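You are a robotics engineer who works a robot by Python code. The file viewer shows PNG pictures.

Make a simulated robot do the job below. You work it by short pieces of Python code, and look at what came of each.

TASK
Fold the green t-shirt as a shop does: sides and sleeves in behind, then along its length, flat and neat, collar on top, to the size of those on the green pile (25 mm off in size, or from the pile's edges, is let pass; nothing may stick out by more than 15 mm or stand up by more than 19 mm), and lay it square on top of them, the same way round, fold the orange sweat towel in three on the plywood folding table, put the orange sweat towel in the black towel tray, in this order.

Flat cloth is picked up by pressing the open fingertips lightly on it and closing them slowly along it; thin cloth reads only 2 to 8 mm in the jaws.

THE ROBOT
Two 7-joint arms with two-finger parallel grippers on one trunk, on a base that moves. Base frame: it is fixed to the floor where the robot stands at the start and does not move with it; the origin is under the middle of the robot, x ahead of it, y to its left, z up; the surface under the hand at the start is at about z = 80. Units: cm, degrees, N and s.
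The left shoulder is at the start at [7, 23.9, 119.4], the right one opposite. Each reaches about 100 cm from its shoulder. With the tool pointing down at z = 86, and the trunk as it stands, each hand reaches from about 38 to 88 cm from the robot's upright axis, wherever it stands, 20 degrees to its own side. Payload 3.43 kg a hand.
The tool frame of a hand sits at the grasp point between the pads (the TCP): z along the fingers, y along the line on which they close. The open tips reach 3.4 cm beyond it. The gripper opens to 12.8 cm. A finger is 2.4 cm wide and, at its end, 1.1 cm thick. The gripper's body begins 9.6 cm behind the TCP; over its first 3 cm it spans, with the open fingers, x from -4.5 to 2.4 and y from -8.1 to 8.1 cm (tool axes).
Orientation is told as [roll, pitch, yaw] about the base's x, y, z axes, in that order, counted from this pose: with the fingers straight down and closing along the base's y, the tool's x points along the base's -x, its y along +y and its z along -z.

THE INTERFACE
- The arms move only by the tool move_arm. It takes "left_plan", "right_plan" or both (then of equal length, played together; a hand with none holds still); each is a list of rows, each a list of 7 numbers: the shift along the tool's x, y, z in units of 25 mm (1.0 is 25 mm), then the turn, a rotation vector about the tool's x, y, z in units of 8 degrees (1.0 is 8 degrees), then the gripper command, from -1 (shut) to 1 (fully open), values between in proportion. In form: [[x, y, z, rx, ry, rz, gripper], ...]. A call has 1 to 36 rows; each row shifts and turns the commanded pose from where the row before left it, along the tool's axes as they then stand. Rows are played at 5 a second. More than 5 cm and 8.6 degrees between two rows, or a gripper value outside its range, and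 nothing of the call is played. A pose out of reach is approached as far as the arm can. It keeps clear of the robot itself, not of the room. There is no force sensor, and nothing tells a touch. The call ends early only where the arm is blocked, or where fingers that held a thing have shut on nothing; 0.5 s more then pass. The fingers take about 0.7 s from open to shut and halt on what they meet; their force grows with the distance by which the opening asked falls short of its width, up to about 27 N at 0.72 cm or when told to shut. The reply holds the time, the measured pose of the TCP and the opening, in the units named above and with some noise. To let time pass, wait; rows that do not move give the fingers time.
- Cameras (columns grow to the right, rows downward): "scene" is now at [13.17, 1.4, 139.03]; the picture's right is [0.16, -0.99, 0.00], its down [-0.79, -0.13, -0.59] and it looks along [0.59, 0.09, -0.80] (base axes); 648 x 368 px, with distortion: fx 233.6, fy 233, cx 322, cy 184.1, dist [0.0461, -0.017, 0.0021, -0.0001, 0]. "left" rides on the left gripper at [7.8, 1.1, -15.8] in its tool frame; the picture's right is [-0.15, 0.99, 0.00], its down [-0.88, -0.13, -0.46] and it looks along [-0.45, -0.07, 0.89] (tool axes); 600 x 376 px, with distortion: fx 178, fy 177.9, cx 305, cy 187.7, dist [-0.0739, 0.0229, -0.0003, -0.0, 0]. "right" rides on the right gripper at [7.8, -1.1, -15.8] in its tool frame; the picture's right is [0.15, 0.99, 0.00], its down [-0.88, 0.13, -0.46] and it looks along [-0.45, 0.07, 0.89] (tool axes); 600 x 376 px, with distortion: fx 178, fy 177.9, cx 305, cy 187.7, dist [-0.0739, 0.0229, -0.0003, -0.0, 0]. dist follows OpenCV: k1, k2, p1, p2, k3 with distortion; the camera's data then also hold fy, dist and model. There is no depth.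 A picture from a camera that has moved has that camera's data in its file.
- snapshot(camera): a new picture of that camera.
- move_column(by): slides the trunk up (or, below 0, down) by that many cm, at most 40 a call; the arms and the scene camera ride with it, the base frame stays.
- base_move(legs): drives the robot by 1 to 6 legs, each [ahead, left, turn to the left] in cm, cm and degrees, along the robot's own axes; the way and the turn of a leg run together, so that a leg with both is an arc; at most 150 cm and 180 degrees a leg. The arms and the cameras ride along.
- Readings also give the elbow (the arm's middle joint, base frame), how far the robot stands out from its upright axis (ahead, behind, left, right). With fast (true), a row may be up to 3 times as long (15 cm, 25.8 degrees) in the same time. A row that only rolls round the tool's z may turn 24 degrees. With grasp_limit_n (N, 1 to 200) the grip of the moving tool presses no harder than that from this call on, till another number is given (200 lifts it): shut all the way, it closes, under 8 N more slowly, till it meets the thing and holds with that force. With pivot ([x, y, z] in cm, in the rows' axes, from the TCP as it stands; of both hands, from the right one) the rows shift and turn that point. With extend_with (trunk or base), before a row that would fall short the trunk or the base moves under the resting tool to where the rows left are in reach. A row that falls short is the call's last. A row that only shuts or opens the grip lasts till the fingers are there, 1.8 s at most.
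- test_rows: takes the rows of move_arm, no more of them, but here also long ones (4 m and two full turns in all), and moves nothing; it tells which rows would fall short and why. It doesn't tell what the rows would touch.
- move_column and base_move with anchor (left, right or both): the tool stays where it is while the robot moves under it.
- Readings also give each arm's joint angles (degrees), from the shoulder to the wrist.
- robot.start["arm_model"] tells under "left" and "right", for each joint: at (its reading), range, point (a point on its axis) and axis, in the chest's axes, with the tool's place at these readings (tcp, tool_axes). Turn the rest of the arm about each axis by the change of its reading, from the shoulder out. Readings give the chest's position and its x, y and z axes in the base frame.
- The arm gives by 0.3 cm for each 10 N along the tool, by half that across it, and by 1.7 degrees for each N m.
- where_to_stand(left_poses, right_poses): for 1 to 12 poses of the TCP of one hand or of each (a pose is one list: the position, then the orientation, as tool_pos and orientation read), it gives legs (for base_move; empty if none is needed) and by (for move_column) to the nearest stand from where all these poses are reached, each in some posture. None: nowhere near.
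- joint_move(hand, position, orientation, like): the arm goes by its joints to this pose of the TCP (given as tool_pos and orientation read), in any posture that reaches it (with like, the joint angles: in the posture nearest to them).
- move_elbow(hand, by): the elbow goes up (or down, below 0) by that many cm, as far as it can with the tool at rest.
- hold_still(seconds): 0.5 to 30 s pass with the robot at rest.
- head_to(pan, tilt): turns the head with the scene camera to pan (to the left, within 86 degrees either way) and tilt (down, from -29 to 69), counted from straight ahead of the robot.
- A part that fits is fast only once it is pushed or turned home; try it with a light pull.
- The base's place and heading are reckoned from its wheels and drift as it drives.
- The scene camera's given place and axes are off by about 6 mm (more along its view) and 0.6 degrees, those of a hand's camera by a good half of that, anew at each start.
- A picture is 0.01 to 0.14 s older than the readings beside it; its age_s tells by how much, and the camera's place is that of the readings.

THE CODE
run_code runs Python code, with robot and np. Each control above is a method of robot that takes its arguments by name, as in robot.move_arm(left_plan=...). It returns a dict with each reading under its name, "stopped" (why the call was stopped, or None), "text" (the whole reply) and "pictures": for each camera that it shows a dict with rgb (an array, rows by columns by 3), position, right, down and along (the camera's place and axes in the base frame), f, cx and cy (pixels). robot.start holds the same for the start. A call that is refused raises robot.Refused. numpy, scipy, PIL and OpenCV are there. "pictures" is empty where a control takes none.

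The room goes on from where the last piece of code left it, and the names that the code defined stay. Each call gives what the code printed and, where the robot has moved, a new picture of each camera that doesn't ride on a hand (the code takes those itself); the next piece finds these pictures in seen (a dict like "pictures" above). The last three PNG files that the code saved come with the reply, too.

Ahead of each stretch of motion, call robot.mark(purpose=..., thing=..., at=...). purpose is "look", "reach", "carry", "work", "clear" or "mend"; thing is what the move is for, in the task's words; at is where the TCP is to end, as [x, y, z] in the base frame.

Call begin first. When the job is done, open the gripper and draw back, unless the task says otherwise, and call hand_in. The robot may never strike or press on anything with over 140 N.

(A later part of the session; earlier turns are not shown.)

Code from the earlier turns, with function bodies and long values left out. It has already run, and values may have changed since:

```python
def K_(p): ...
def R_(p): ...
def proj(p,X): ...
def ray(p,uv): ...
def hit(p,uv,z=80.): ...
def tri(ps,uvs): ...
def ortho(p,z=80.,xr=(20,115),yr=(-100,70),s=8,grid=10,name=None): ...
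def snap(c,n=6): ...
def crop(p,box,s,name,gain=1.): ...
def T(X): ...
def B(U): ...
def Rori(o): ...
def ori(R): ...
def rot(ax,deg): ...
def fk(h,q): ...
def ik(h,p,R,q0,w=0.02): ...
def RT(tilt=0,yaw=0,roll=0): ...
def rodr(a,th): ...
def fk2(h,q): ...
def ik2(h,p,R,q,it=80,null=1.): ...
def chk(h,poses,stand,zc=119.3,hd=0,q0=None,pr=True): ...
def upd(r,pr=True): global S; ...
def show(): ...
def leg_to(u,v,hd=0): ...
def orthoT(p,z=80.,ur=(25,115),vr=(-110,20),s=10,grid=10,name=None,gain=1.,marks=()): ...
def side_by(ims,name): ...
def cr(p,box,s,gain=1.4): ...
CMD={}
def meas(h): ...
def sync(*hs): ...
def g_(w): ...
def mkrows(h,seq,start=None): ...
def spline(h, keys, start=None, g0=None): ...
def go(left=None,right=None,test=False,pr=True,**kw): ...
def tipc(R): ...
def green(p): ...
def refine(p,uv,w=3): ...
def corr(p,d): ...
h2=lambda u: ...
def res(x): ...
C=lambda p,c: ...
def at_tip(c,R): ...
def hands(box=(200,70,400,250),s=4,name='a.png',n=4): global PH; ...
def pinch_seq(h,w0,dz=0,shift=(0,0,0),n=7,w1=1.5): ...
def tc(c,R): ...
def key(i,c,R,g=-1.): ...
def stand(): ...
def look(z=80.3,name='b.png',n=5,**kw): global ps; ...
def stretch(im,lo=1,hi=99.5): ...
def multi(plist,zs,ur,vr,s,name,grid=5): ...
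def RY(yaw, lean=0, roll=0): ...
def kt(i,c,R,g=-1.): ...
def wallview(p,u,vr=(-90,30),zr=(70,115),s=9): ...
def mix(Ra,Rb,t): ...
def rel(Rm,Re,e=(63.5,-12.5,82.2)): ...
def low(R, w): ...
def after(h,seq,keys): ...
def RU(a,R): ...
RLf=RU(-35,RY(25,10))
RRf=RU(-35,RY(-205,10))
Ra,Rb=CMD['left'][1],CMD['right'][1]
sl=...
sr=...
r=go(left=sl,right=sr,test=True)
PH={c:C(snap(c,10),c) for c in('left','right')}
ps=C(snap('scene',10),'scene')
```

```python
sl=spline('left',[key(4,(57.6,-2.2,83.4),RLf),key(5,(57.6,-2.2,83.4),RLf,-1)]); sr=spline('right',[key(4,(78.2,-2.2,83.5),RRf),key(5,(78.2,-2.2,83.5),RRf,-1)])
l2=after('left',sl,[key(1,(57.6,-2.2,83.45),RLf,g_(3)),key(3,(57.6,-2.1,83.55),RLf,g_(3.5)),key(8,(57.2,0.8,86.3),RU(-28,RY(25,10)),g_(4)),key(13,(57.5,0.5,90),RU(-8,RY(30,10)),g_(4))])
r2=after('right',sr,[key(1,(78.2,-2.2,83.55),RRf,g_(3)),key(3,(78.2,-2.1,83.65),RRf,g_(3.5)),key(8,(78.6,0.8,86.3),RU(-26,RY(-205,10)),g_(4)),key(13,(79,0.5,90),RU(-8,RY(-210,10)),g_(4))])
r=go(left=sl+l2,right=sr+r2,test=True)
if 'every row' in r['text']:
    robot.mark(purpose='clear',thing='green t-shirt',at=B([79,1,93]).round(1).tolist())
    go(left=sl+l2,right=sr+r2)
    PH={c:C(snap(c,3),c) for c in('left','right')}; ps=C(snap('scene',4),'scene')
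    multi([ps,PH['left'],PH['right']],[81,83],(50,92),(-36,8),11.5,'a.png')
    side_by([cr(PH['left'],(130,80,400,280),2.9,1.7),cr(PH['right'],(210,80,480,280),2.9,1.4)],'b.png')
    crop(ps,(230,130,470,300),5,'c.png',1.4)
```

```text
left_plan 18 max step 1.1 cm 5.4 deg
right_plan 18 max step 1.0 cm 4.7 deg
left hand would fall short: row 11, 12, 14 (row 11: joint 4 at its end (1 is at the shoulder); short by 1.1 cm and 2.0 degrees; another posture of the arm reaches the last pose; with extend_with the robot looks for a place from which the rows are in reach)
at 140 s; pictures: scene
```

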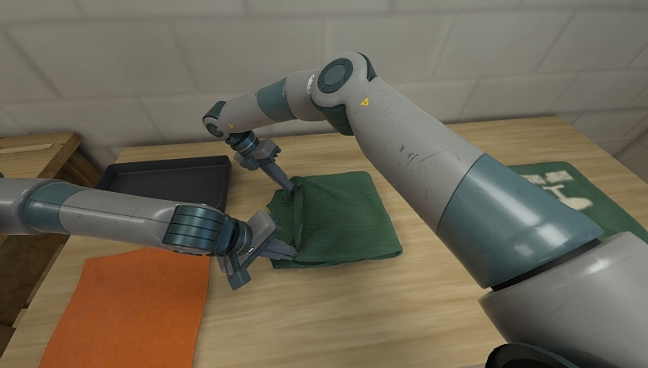

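```python
RLg=RU(-35,RY(25,7))
sl=spline('left',[key(4,(57.6,-2.2,83.4),RLg),key(5,(57.6,-2.2,83.4),RLg,-1)])
l2=after('left',sl,[key(1,(57.6,-2.2,83.45),RLg,g_(3)),key(3,(57.6,-2.1,83.55),RLg,g_(3.5)),key(8,(57.4,0.8,86.3),RU(-28,RY(25,1)),g_(4)),key(13,(57.8,0.5,90),RU(-8,RY(27,0)),g_(4))])
r=go(left=sl+l2,right=sr+r2,test=True)
def survey(zs=(81,83),ur=(50,92),vr=(-36,8),s=11.5,box=(230,130,470,300),bl=(130,80,400,280),br=(210,80,480,280)):
    global PH,ps
    PH={c:C(snap(c,3),c) for c in('left','right')}; ps=C(snap('scene',4),'scene')
    multi([ps,PH['left'],PH['right']],zs,ur,vr,s,'a.png')
    side_by([cr(PH['left'],bl,780/(bl[2]-bl[0]),1.7),cr(PH['right'],br,780/(br[2]-br[0]),1.4)],'b.png')
    crop(ps,box,1200/(box[2]-box[0]),'c.png',1.4)
    print([T(p['position']).round(1) for p in (ps,PH['left'],PH['right'])])
if 'every row' in r['text']:
    robot.mark(purpose='clear',thing='green t-shirt',at=B([79,1,93]).round(1).tolist())
    go(left=sl+l2,right=sr+r2); survey()
```

```text
left_plan 18 max step 1.1 cm 5.2 deg
right_plan 18 max step 1.0 cm 4.7 deg
every row is in reach
left T [57.82  1.08 93.26] oriT [-7.2  3.5 26.7] w 3.83 q [99.1, 27.1, -106.2, 137.3, 83.6, -68.6, 136.6] elb [ 65.  36. 125.]
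right T [79.45  0.77 93.25] oriT [  6.9  -5.8 149.2] w 3.85 q [100.7, 2.7, -112.3, 77.1, -67.0, 77.3, 98.9] elb [ 69. -27. 127.]
t 148.8 base T [18.9 -5.3] hd 0.5 chest z 119.81 head [-8.0, 50.1]
left meas-cmd [ 0.02  0.11 -0.11]
right meas-cmd [-0.06  0.1  -0.11]
[array([ 33.1,  -6.1, 139.9]), array([ 50.1,   0.9, 109.2]), array([ 88.9,  -1.1, 107.7])]
at 149 s; pictures: scene, a.png, b.png, c.png
```

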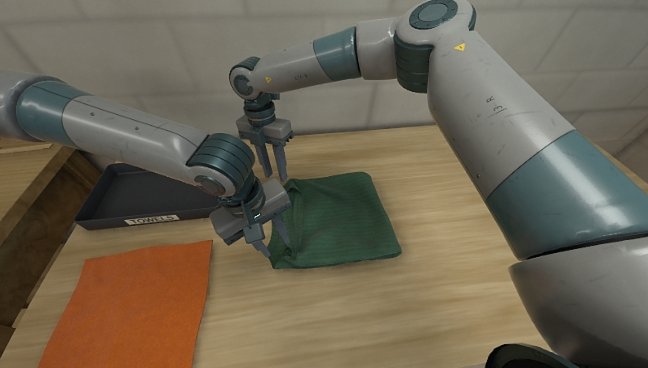

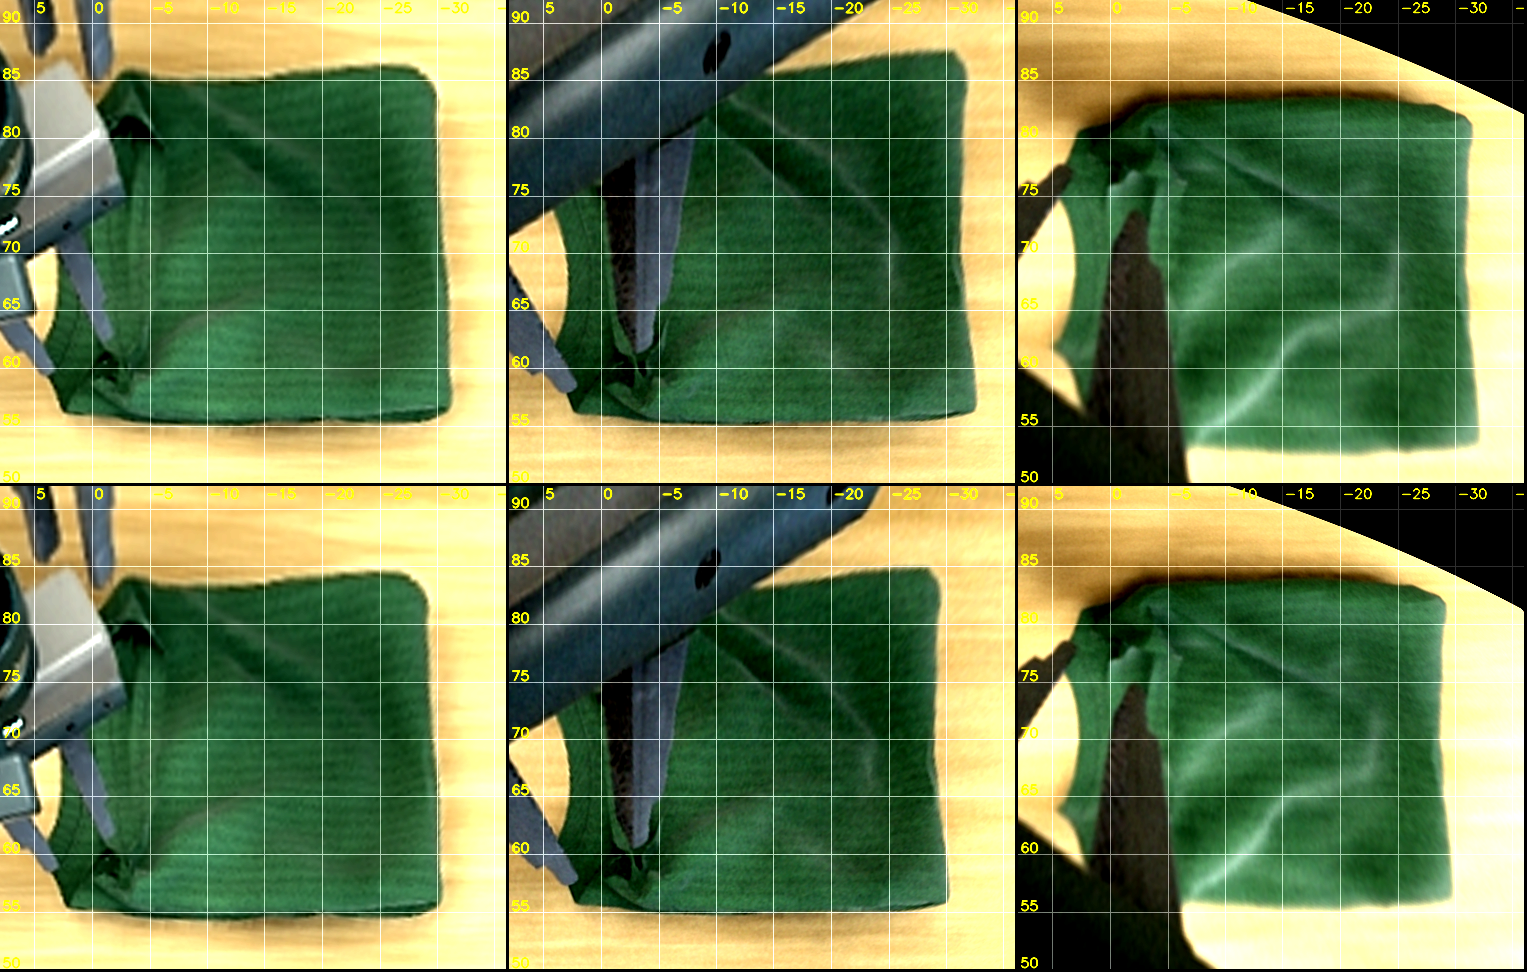

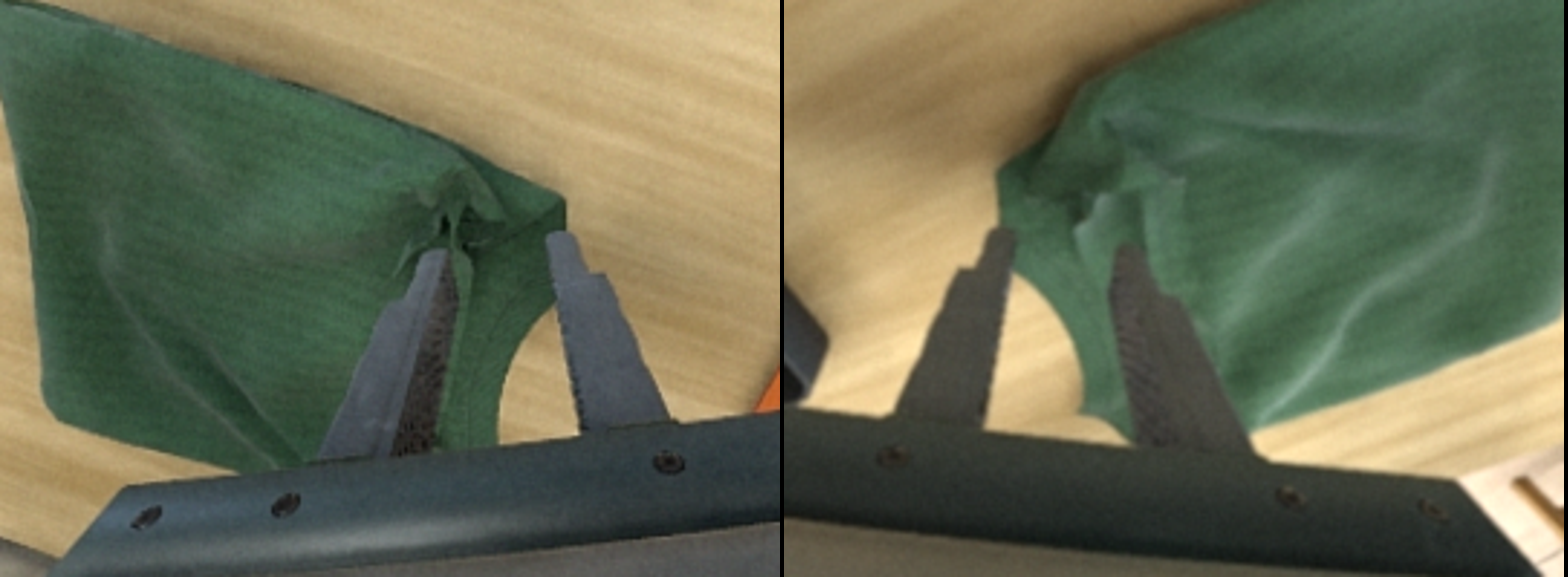

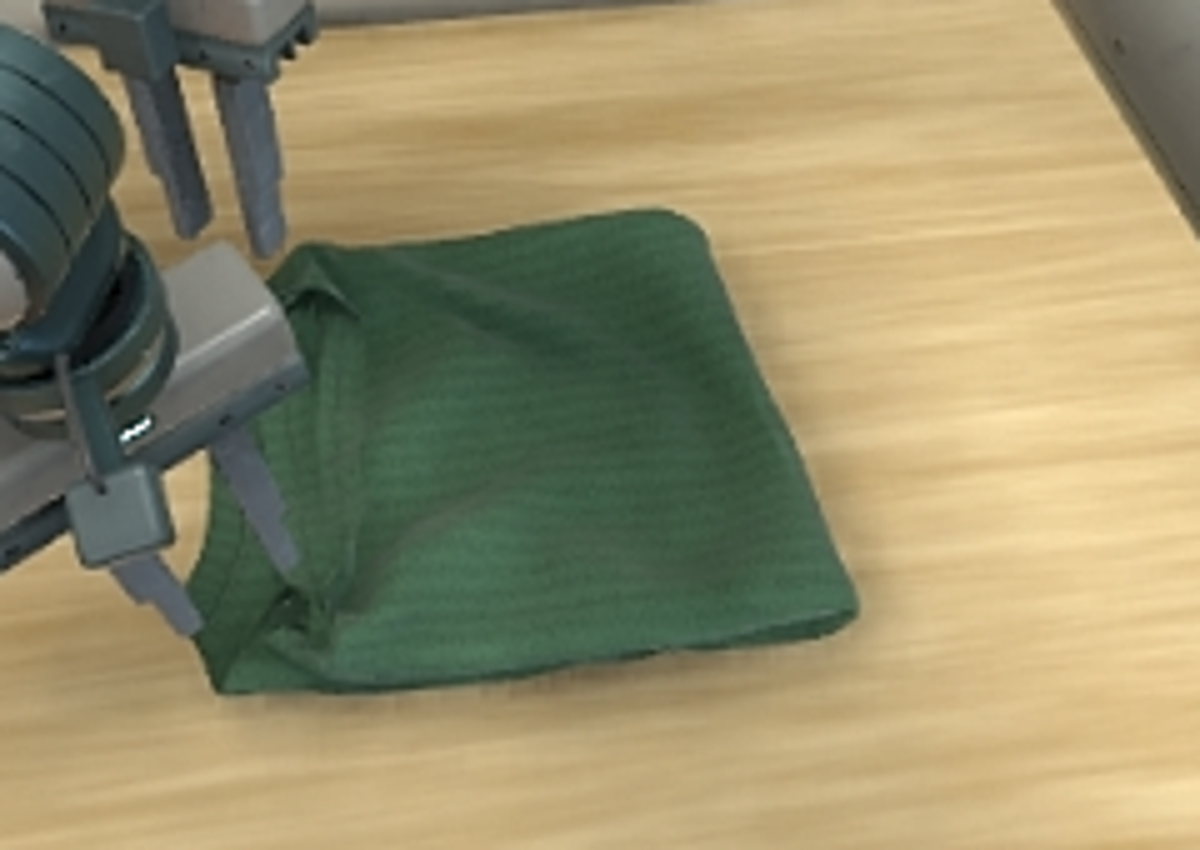

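```python
RL=RY(45,3); RR=RY(-225,3)
sl=spline('left',[key(8,(62.2,-11,85.5),RL,g_(6)),key(11,(61.9,-9.6,82.5),RL,g_(6)),key(15,(61.3,-5.5,82.1),RL,g_(6)),key(20,(60.5,0,81.9),RL,g_(6)),key(24,(60,4,81.9),RL,g_(6)),key(28,(59.3,6,85),RL,g_(6)),key(35,(57.5,5,89),RL,g_(6))])
sr=spline('right',[key(8,(79,-13,88),RR,g_(8)),key(13,(76.3,-13,85.5),RR,g_(8)),key(17,(76,-10.3,82.6),RR,g_(8)),key(21,(76.5,-6,82.15),RR,g_(8)),key(26,(77.4,0,81.95),RR,g_(8)),key(30,(78.2,4.5,81.95),RR,g_(8)),key(35,(80,5.5,87.5),RR,g_(7))])
r=go(left=sl,right=sr,test=True)
def boxpts(p,R):
    g=np.array([[x,y,z] for x in np.linspace(-4.5,2.4,5) for y in np.linspace(-8.1,8.1,10) for z in(-9.6,-12.6,-15.6)]+[[7.8+a,b,-15.8] for a in(-2,2.5) for b in(-3,3)]+[[4.5*np.cos(a),4.5*np.sin(a),z] for a in np.arange(0,6.3,.5) for z in(-18,-24,-28)])
    return p+g@R.T
def gap(sl,sr):
    from scipy.spatial.distance import cdist
    return [round(float(cdist(boxpts(a[0],a[1]),boxpts(b[0],b[1])).min()),1) for a,b in zip(sl,sr)]
print(gap(sl,sr))
```

```text
left_plan 35 max step 2.3 cm 3.6 deg
right_plan 35 max step 2.4 cm 2.8 deg
every row is in reach
[6.9, 5.9, 4.8, 3.7, 3.0, 2.4, 1.9, 1.5, 1.4, 1.8, 1.8, 1.8, 2.2, 2.9, 3.4, 3.6, 3.8, 4.1, 4.2, 4.4, 4.5, 4.7, 4.7, 4.7, 4.5, 4.5, 4.3, 3.7, 3.2, 3.4, 3.9, 4.3, 4.9, 5.5, 5.9]
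at 149 s; pictures: scene
```

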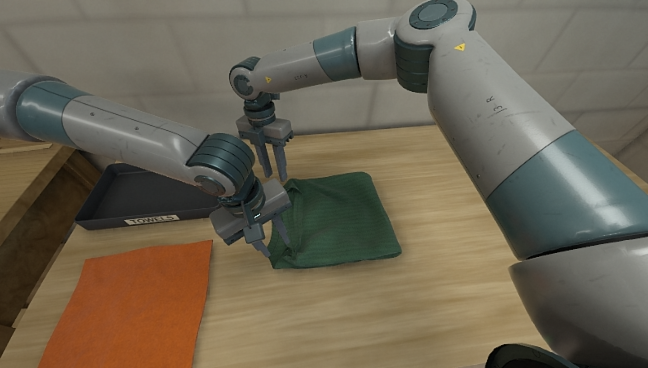

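```python
RR=RY(-225,9)
sr=spline('right',[key(8,(81,-13,88.5),RR,g_(8)),key(13,(76.8,-13,85.6),RR,g_(8)),key(17,(76,-10.3,82.8),RR,g_(8)),key(21,(76.5,-6,82.3),RR,g_(8)),key(26,(77.4,0,82.1),RR,g_(8)),key(30,(78.2,4.5,82.1),RR,g_(8)),key(35,(80,5.5,87.5),RR,g_(7))])
r=go(left=sl,right=sr,test=True); print(min(gap(sl,sr)))
if 'every row' in r['text']:
    robot.mark(purpose='work',thing='green t-shirt: brush the hem flat',at=B([78,4.5,85.5]).round(1).tolist())
    go(left=sl,right=sr); survey()
```

```text
left_plan 35 max step 2.3 cm 3.6 deg
right_plan 35 max step 2.5 cm 2.9 deg
every row is in reach
3.8
left T [57.39  5.   92.29] oriT [ 0.  -2.8 45.2] w 6.03 q [102.0, 25.0, -111.0, 138.9, 83.9, -74.2, 157.5] elb [ 65.  35. 127.]
right T [80.42  5.24 90.74] oriT [ 1.000e-01 -9.100e+00  1.351e+02] w 6.95 q [97.1, 2.0, -110.8, 75.4, -68.8, 68.4, 112.8] elb [ 69. -27. 124.]
t 156.5 base T [18.9 -5.3] hd 0.5 chest z 119.8 head [-8.0, 50.1]
left meas-cmd [ 0.01  0.13 -0.11]
right meas-cmd [ 0.05  0.12 -0.12]
[array([ 33.1,  -6.1, 139.9]), array([ 50.3,  -0.3, 107.6]), array([ 88.4,  -0.8, 104.9])]
at 157 s; pictures: scene, a.png, b.png, c.png
```

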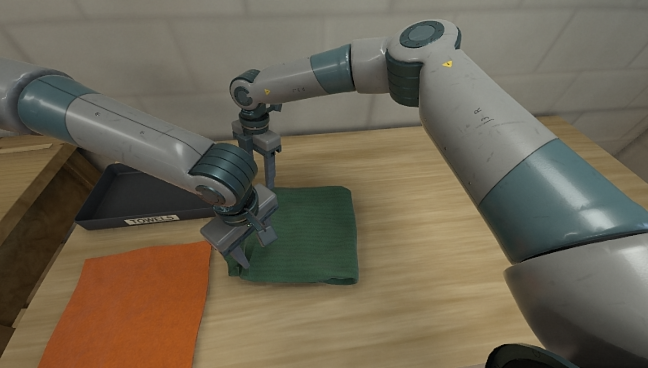

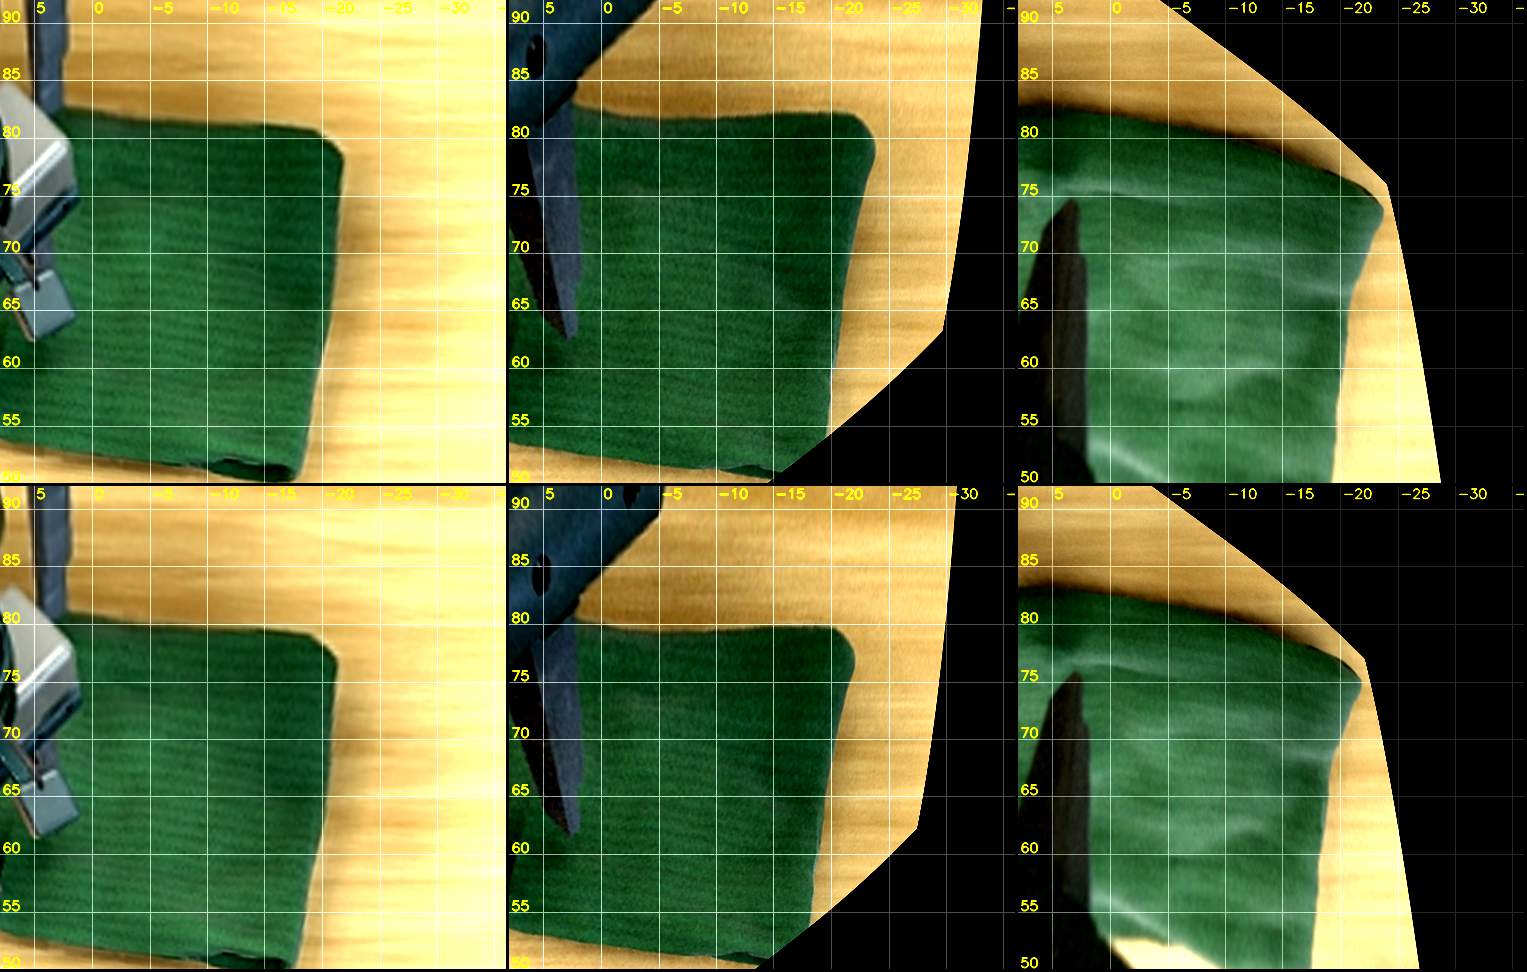

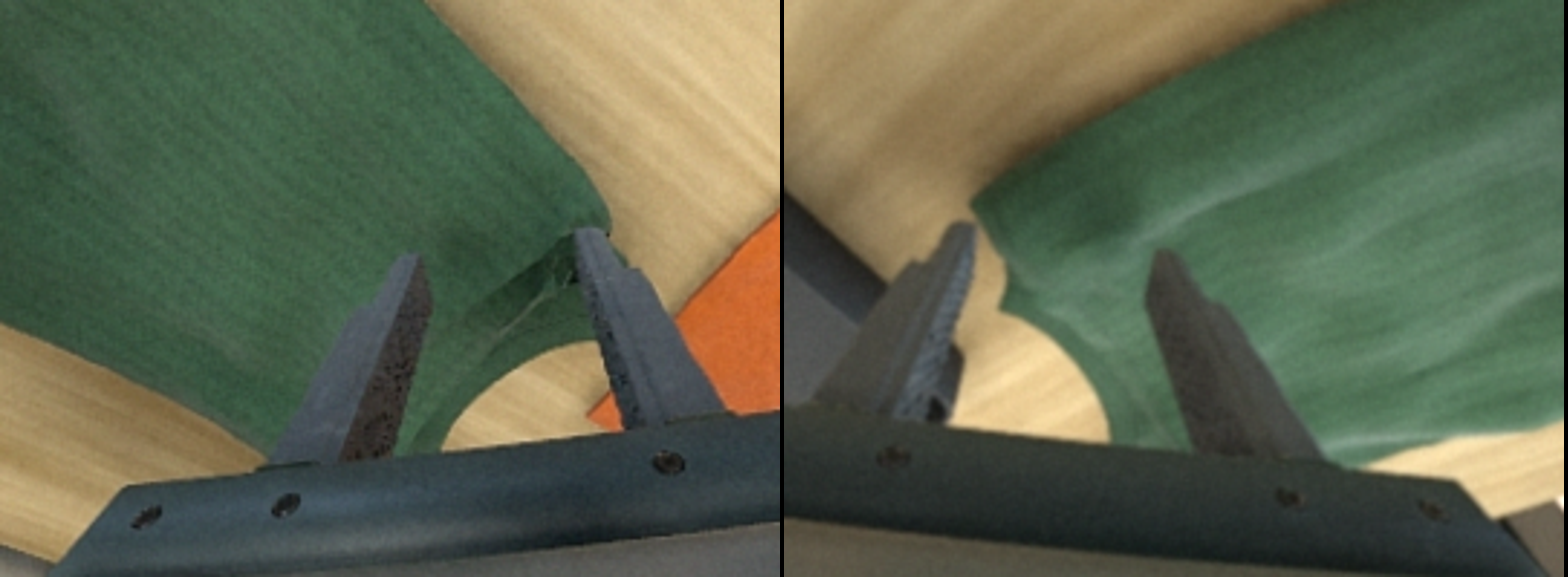

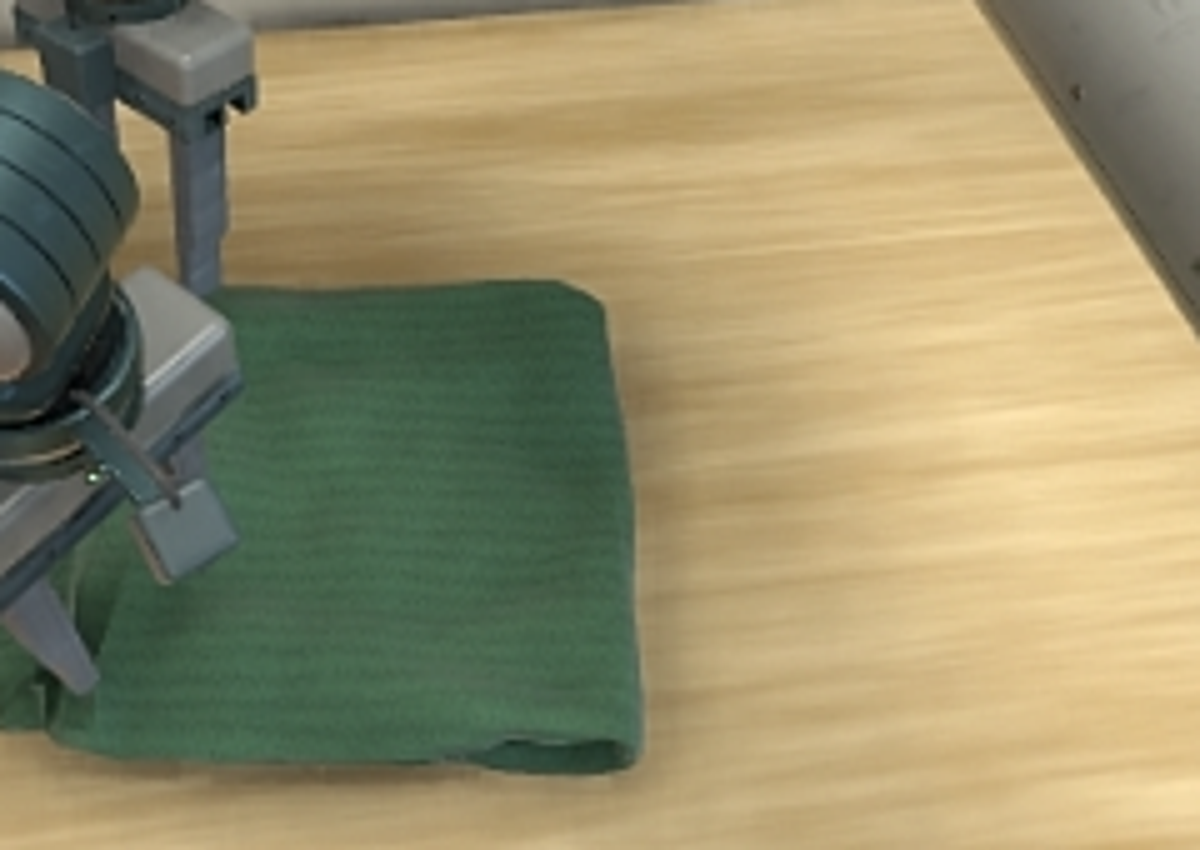

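```python
multi([ps,PH['left'],PH['right']],[80.5,82.5],(48,88),(-8,24),12.4,'a.png')
side_by([stretch(cr(PH['left'],(265,130,385,250),6.5,1.)),stretch(cr(PH['right'],(255,120,405,250),5.5,1.))],'b.png')
crop(ps,(195,215,285,295),10,'c.png',1.6)
```

```text
at 157 s; pictures: a.png, b.png, c.png
```

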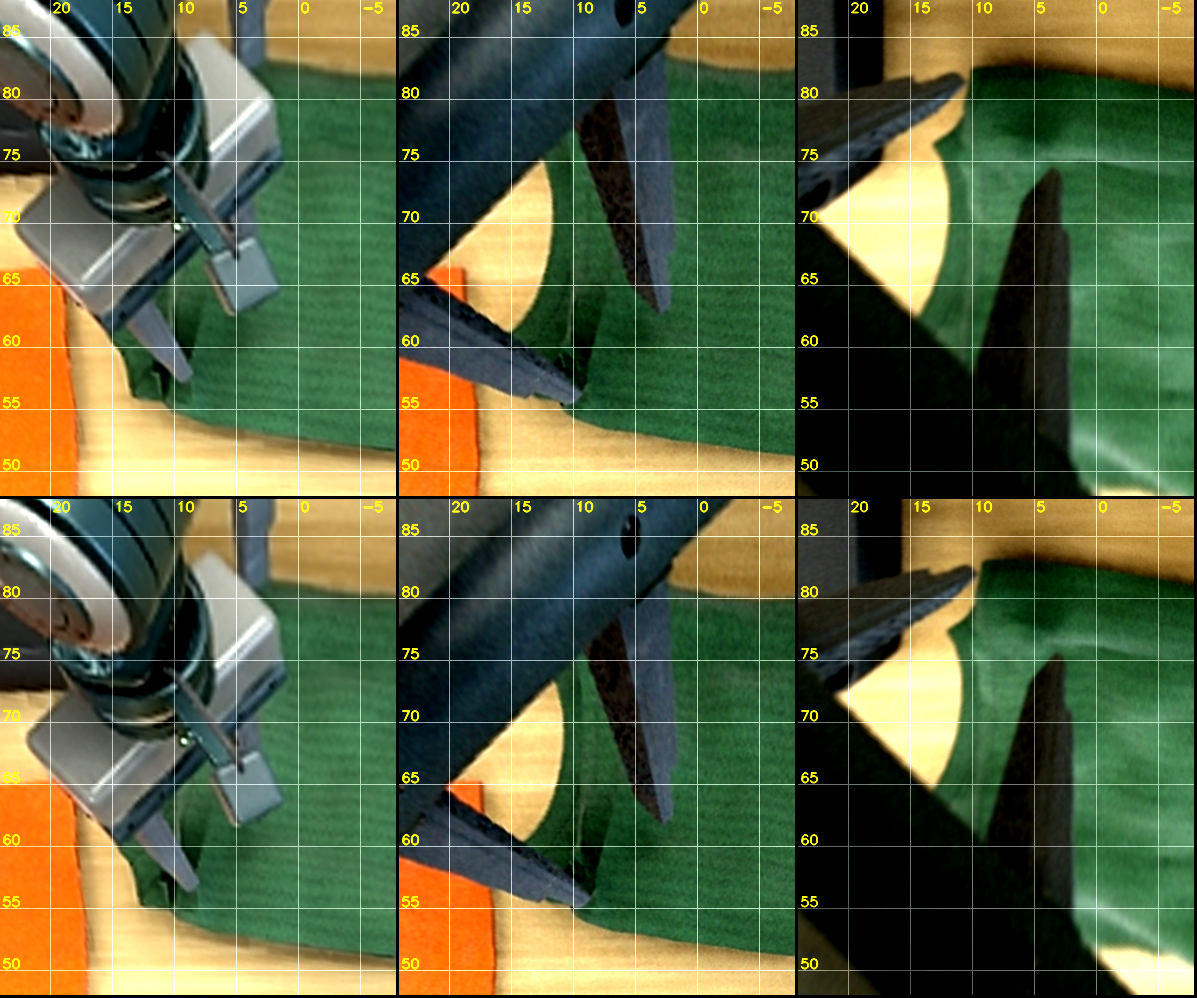

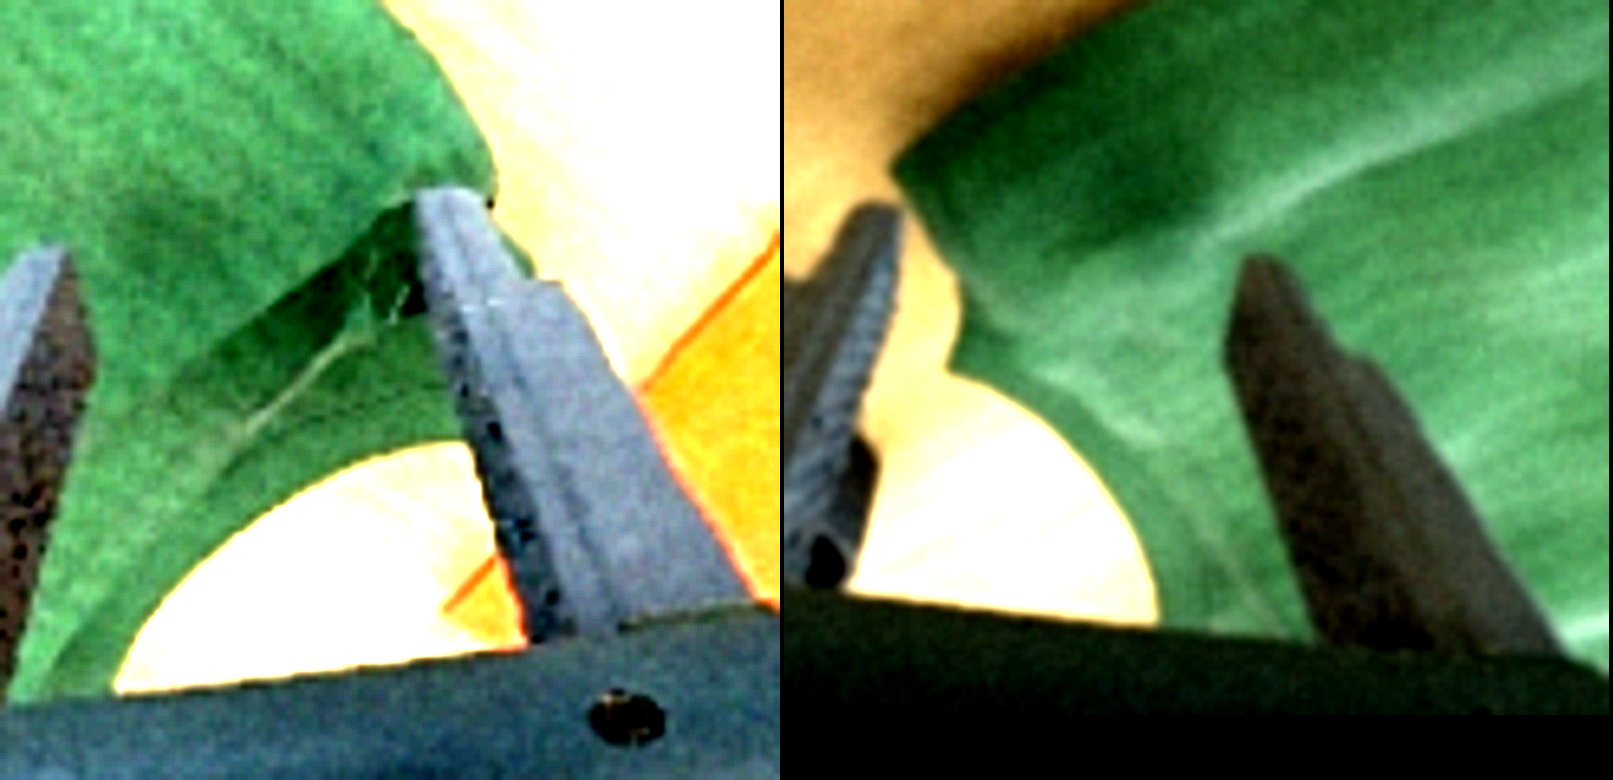

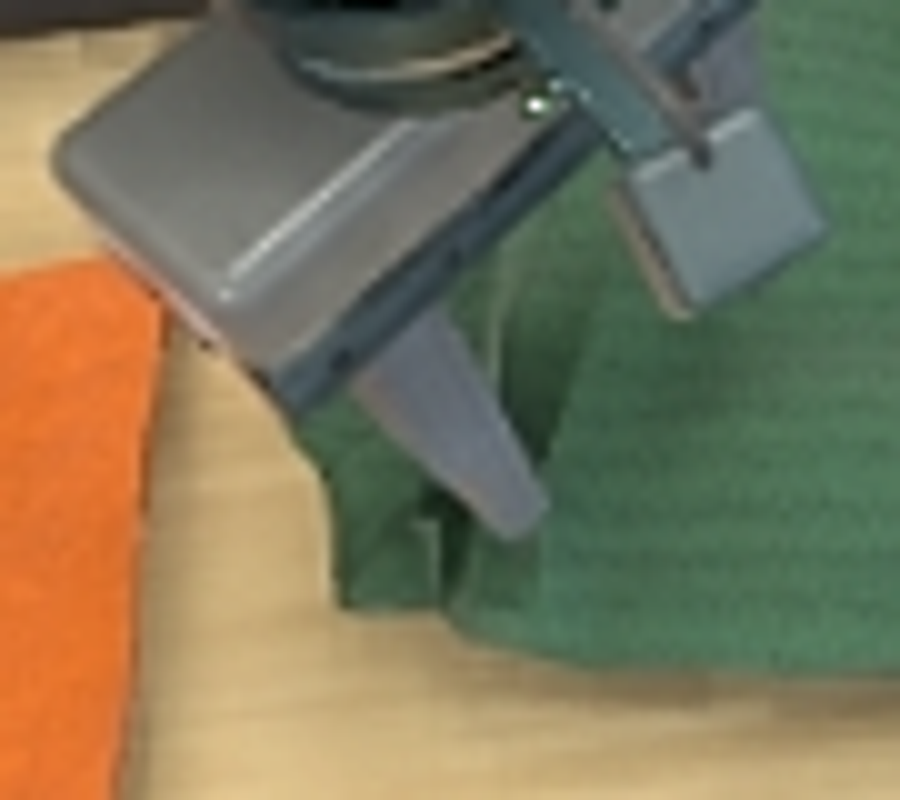

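```python
RL=RY(45,0); RR=RY(-215,0)
sr=spline('right',[key(8,(72,-9,88),RY(-221,5),g_(5)),key(15,(58,-12.5,85.5),RR,g_(4)),key(20,(56.3,-12.5,80.85),RR,g_(4))])
sl=spline('left',[key(12,(58.8,6.2,86),RL,g_(4)),key(20,(59.3,6.3,82.6),RL,g_(4))])
l2=after('left',sl,[key(3,(59.3,6.9,81.7),RL,g_(4)),key(8,(59.5,11,81.65),RL,g_(4)),key(13,(59.8,15.5,81.65),RL,g_(4)),key(16,(59.6,16.8,83.3),RL,g_(4.5))])
r2=[sr[-1]]*16
r=go(left=sl+l2,right=sr+r2,test=True); print(min(gap(sl+l2,sr+r2)))
if 'every row' in r['text']:
    robot.mark(purpose='work',thing='green t-shirt: brush the near hem corner flat',at=B([59.8,15.5,85]).round(1).tolist())
    go(left=sl+l2,right=sr+r2); survey(zs=(80.5,82),ur=(48,88),vr=(-24,20),box=(190,150,400,310))
```

```text
left_plan 36 max step 1.0 cm 0.3 deg
right_plan 36 max step 2.6 cm 1.5 deg
every row is in reach
2.2
left T [59.55 16.9  86.55] oriT [-0.2  0.  45.1] w 4.33 q [99.3, 45.5, -121.7, 137.4, 75.1, -68.3, 137.4] elb [ 57.  48. 124.]
right T [ 56.33 -12.4   84.36] oriT [  0.3   0.  144.9] w 3.95 q [97.2, 19.7, -122.2, 135.4, -107.2, 64.7, 153.5] elb [ 68. -40. 124.]
t 164.2 base T [18.9 -5.3] hd 0.5 chest z 119.99 head [-8.0, 50.1]
left meas-cmd [-0.05  0.1  -0.15]
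right meas-cmd [0.03 0.1  0.11]
[array([ 33. ,  -6.1, 140.1]), array([ 53. ,  12.2, 102.3]), array([ 63.3, -15.6, 100. ])]
at 164 s; pictures: scene, a.png, b.png, c.png
```

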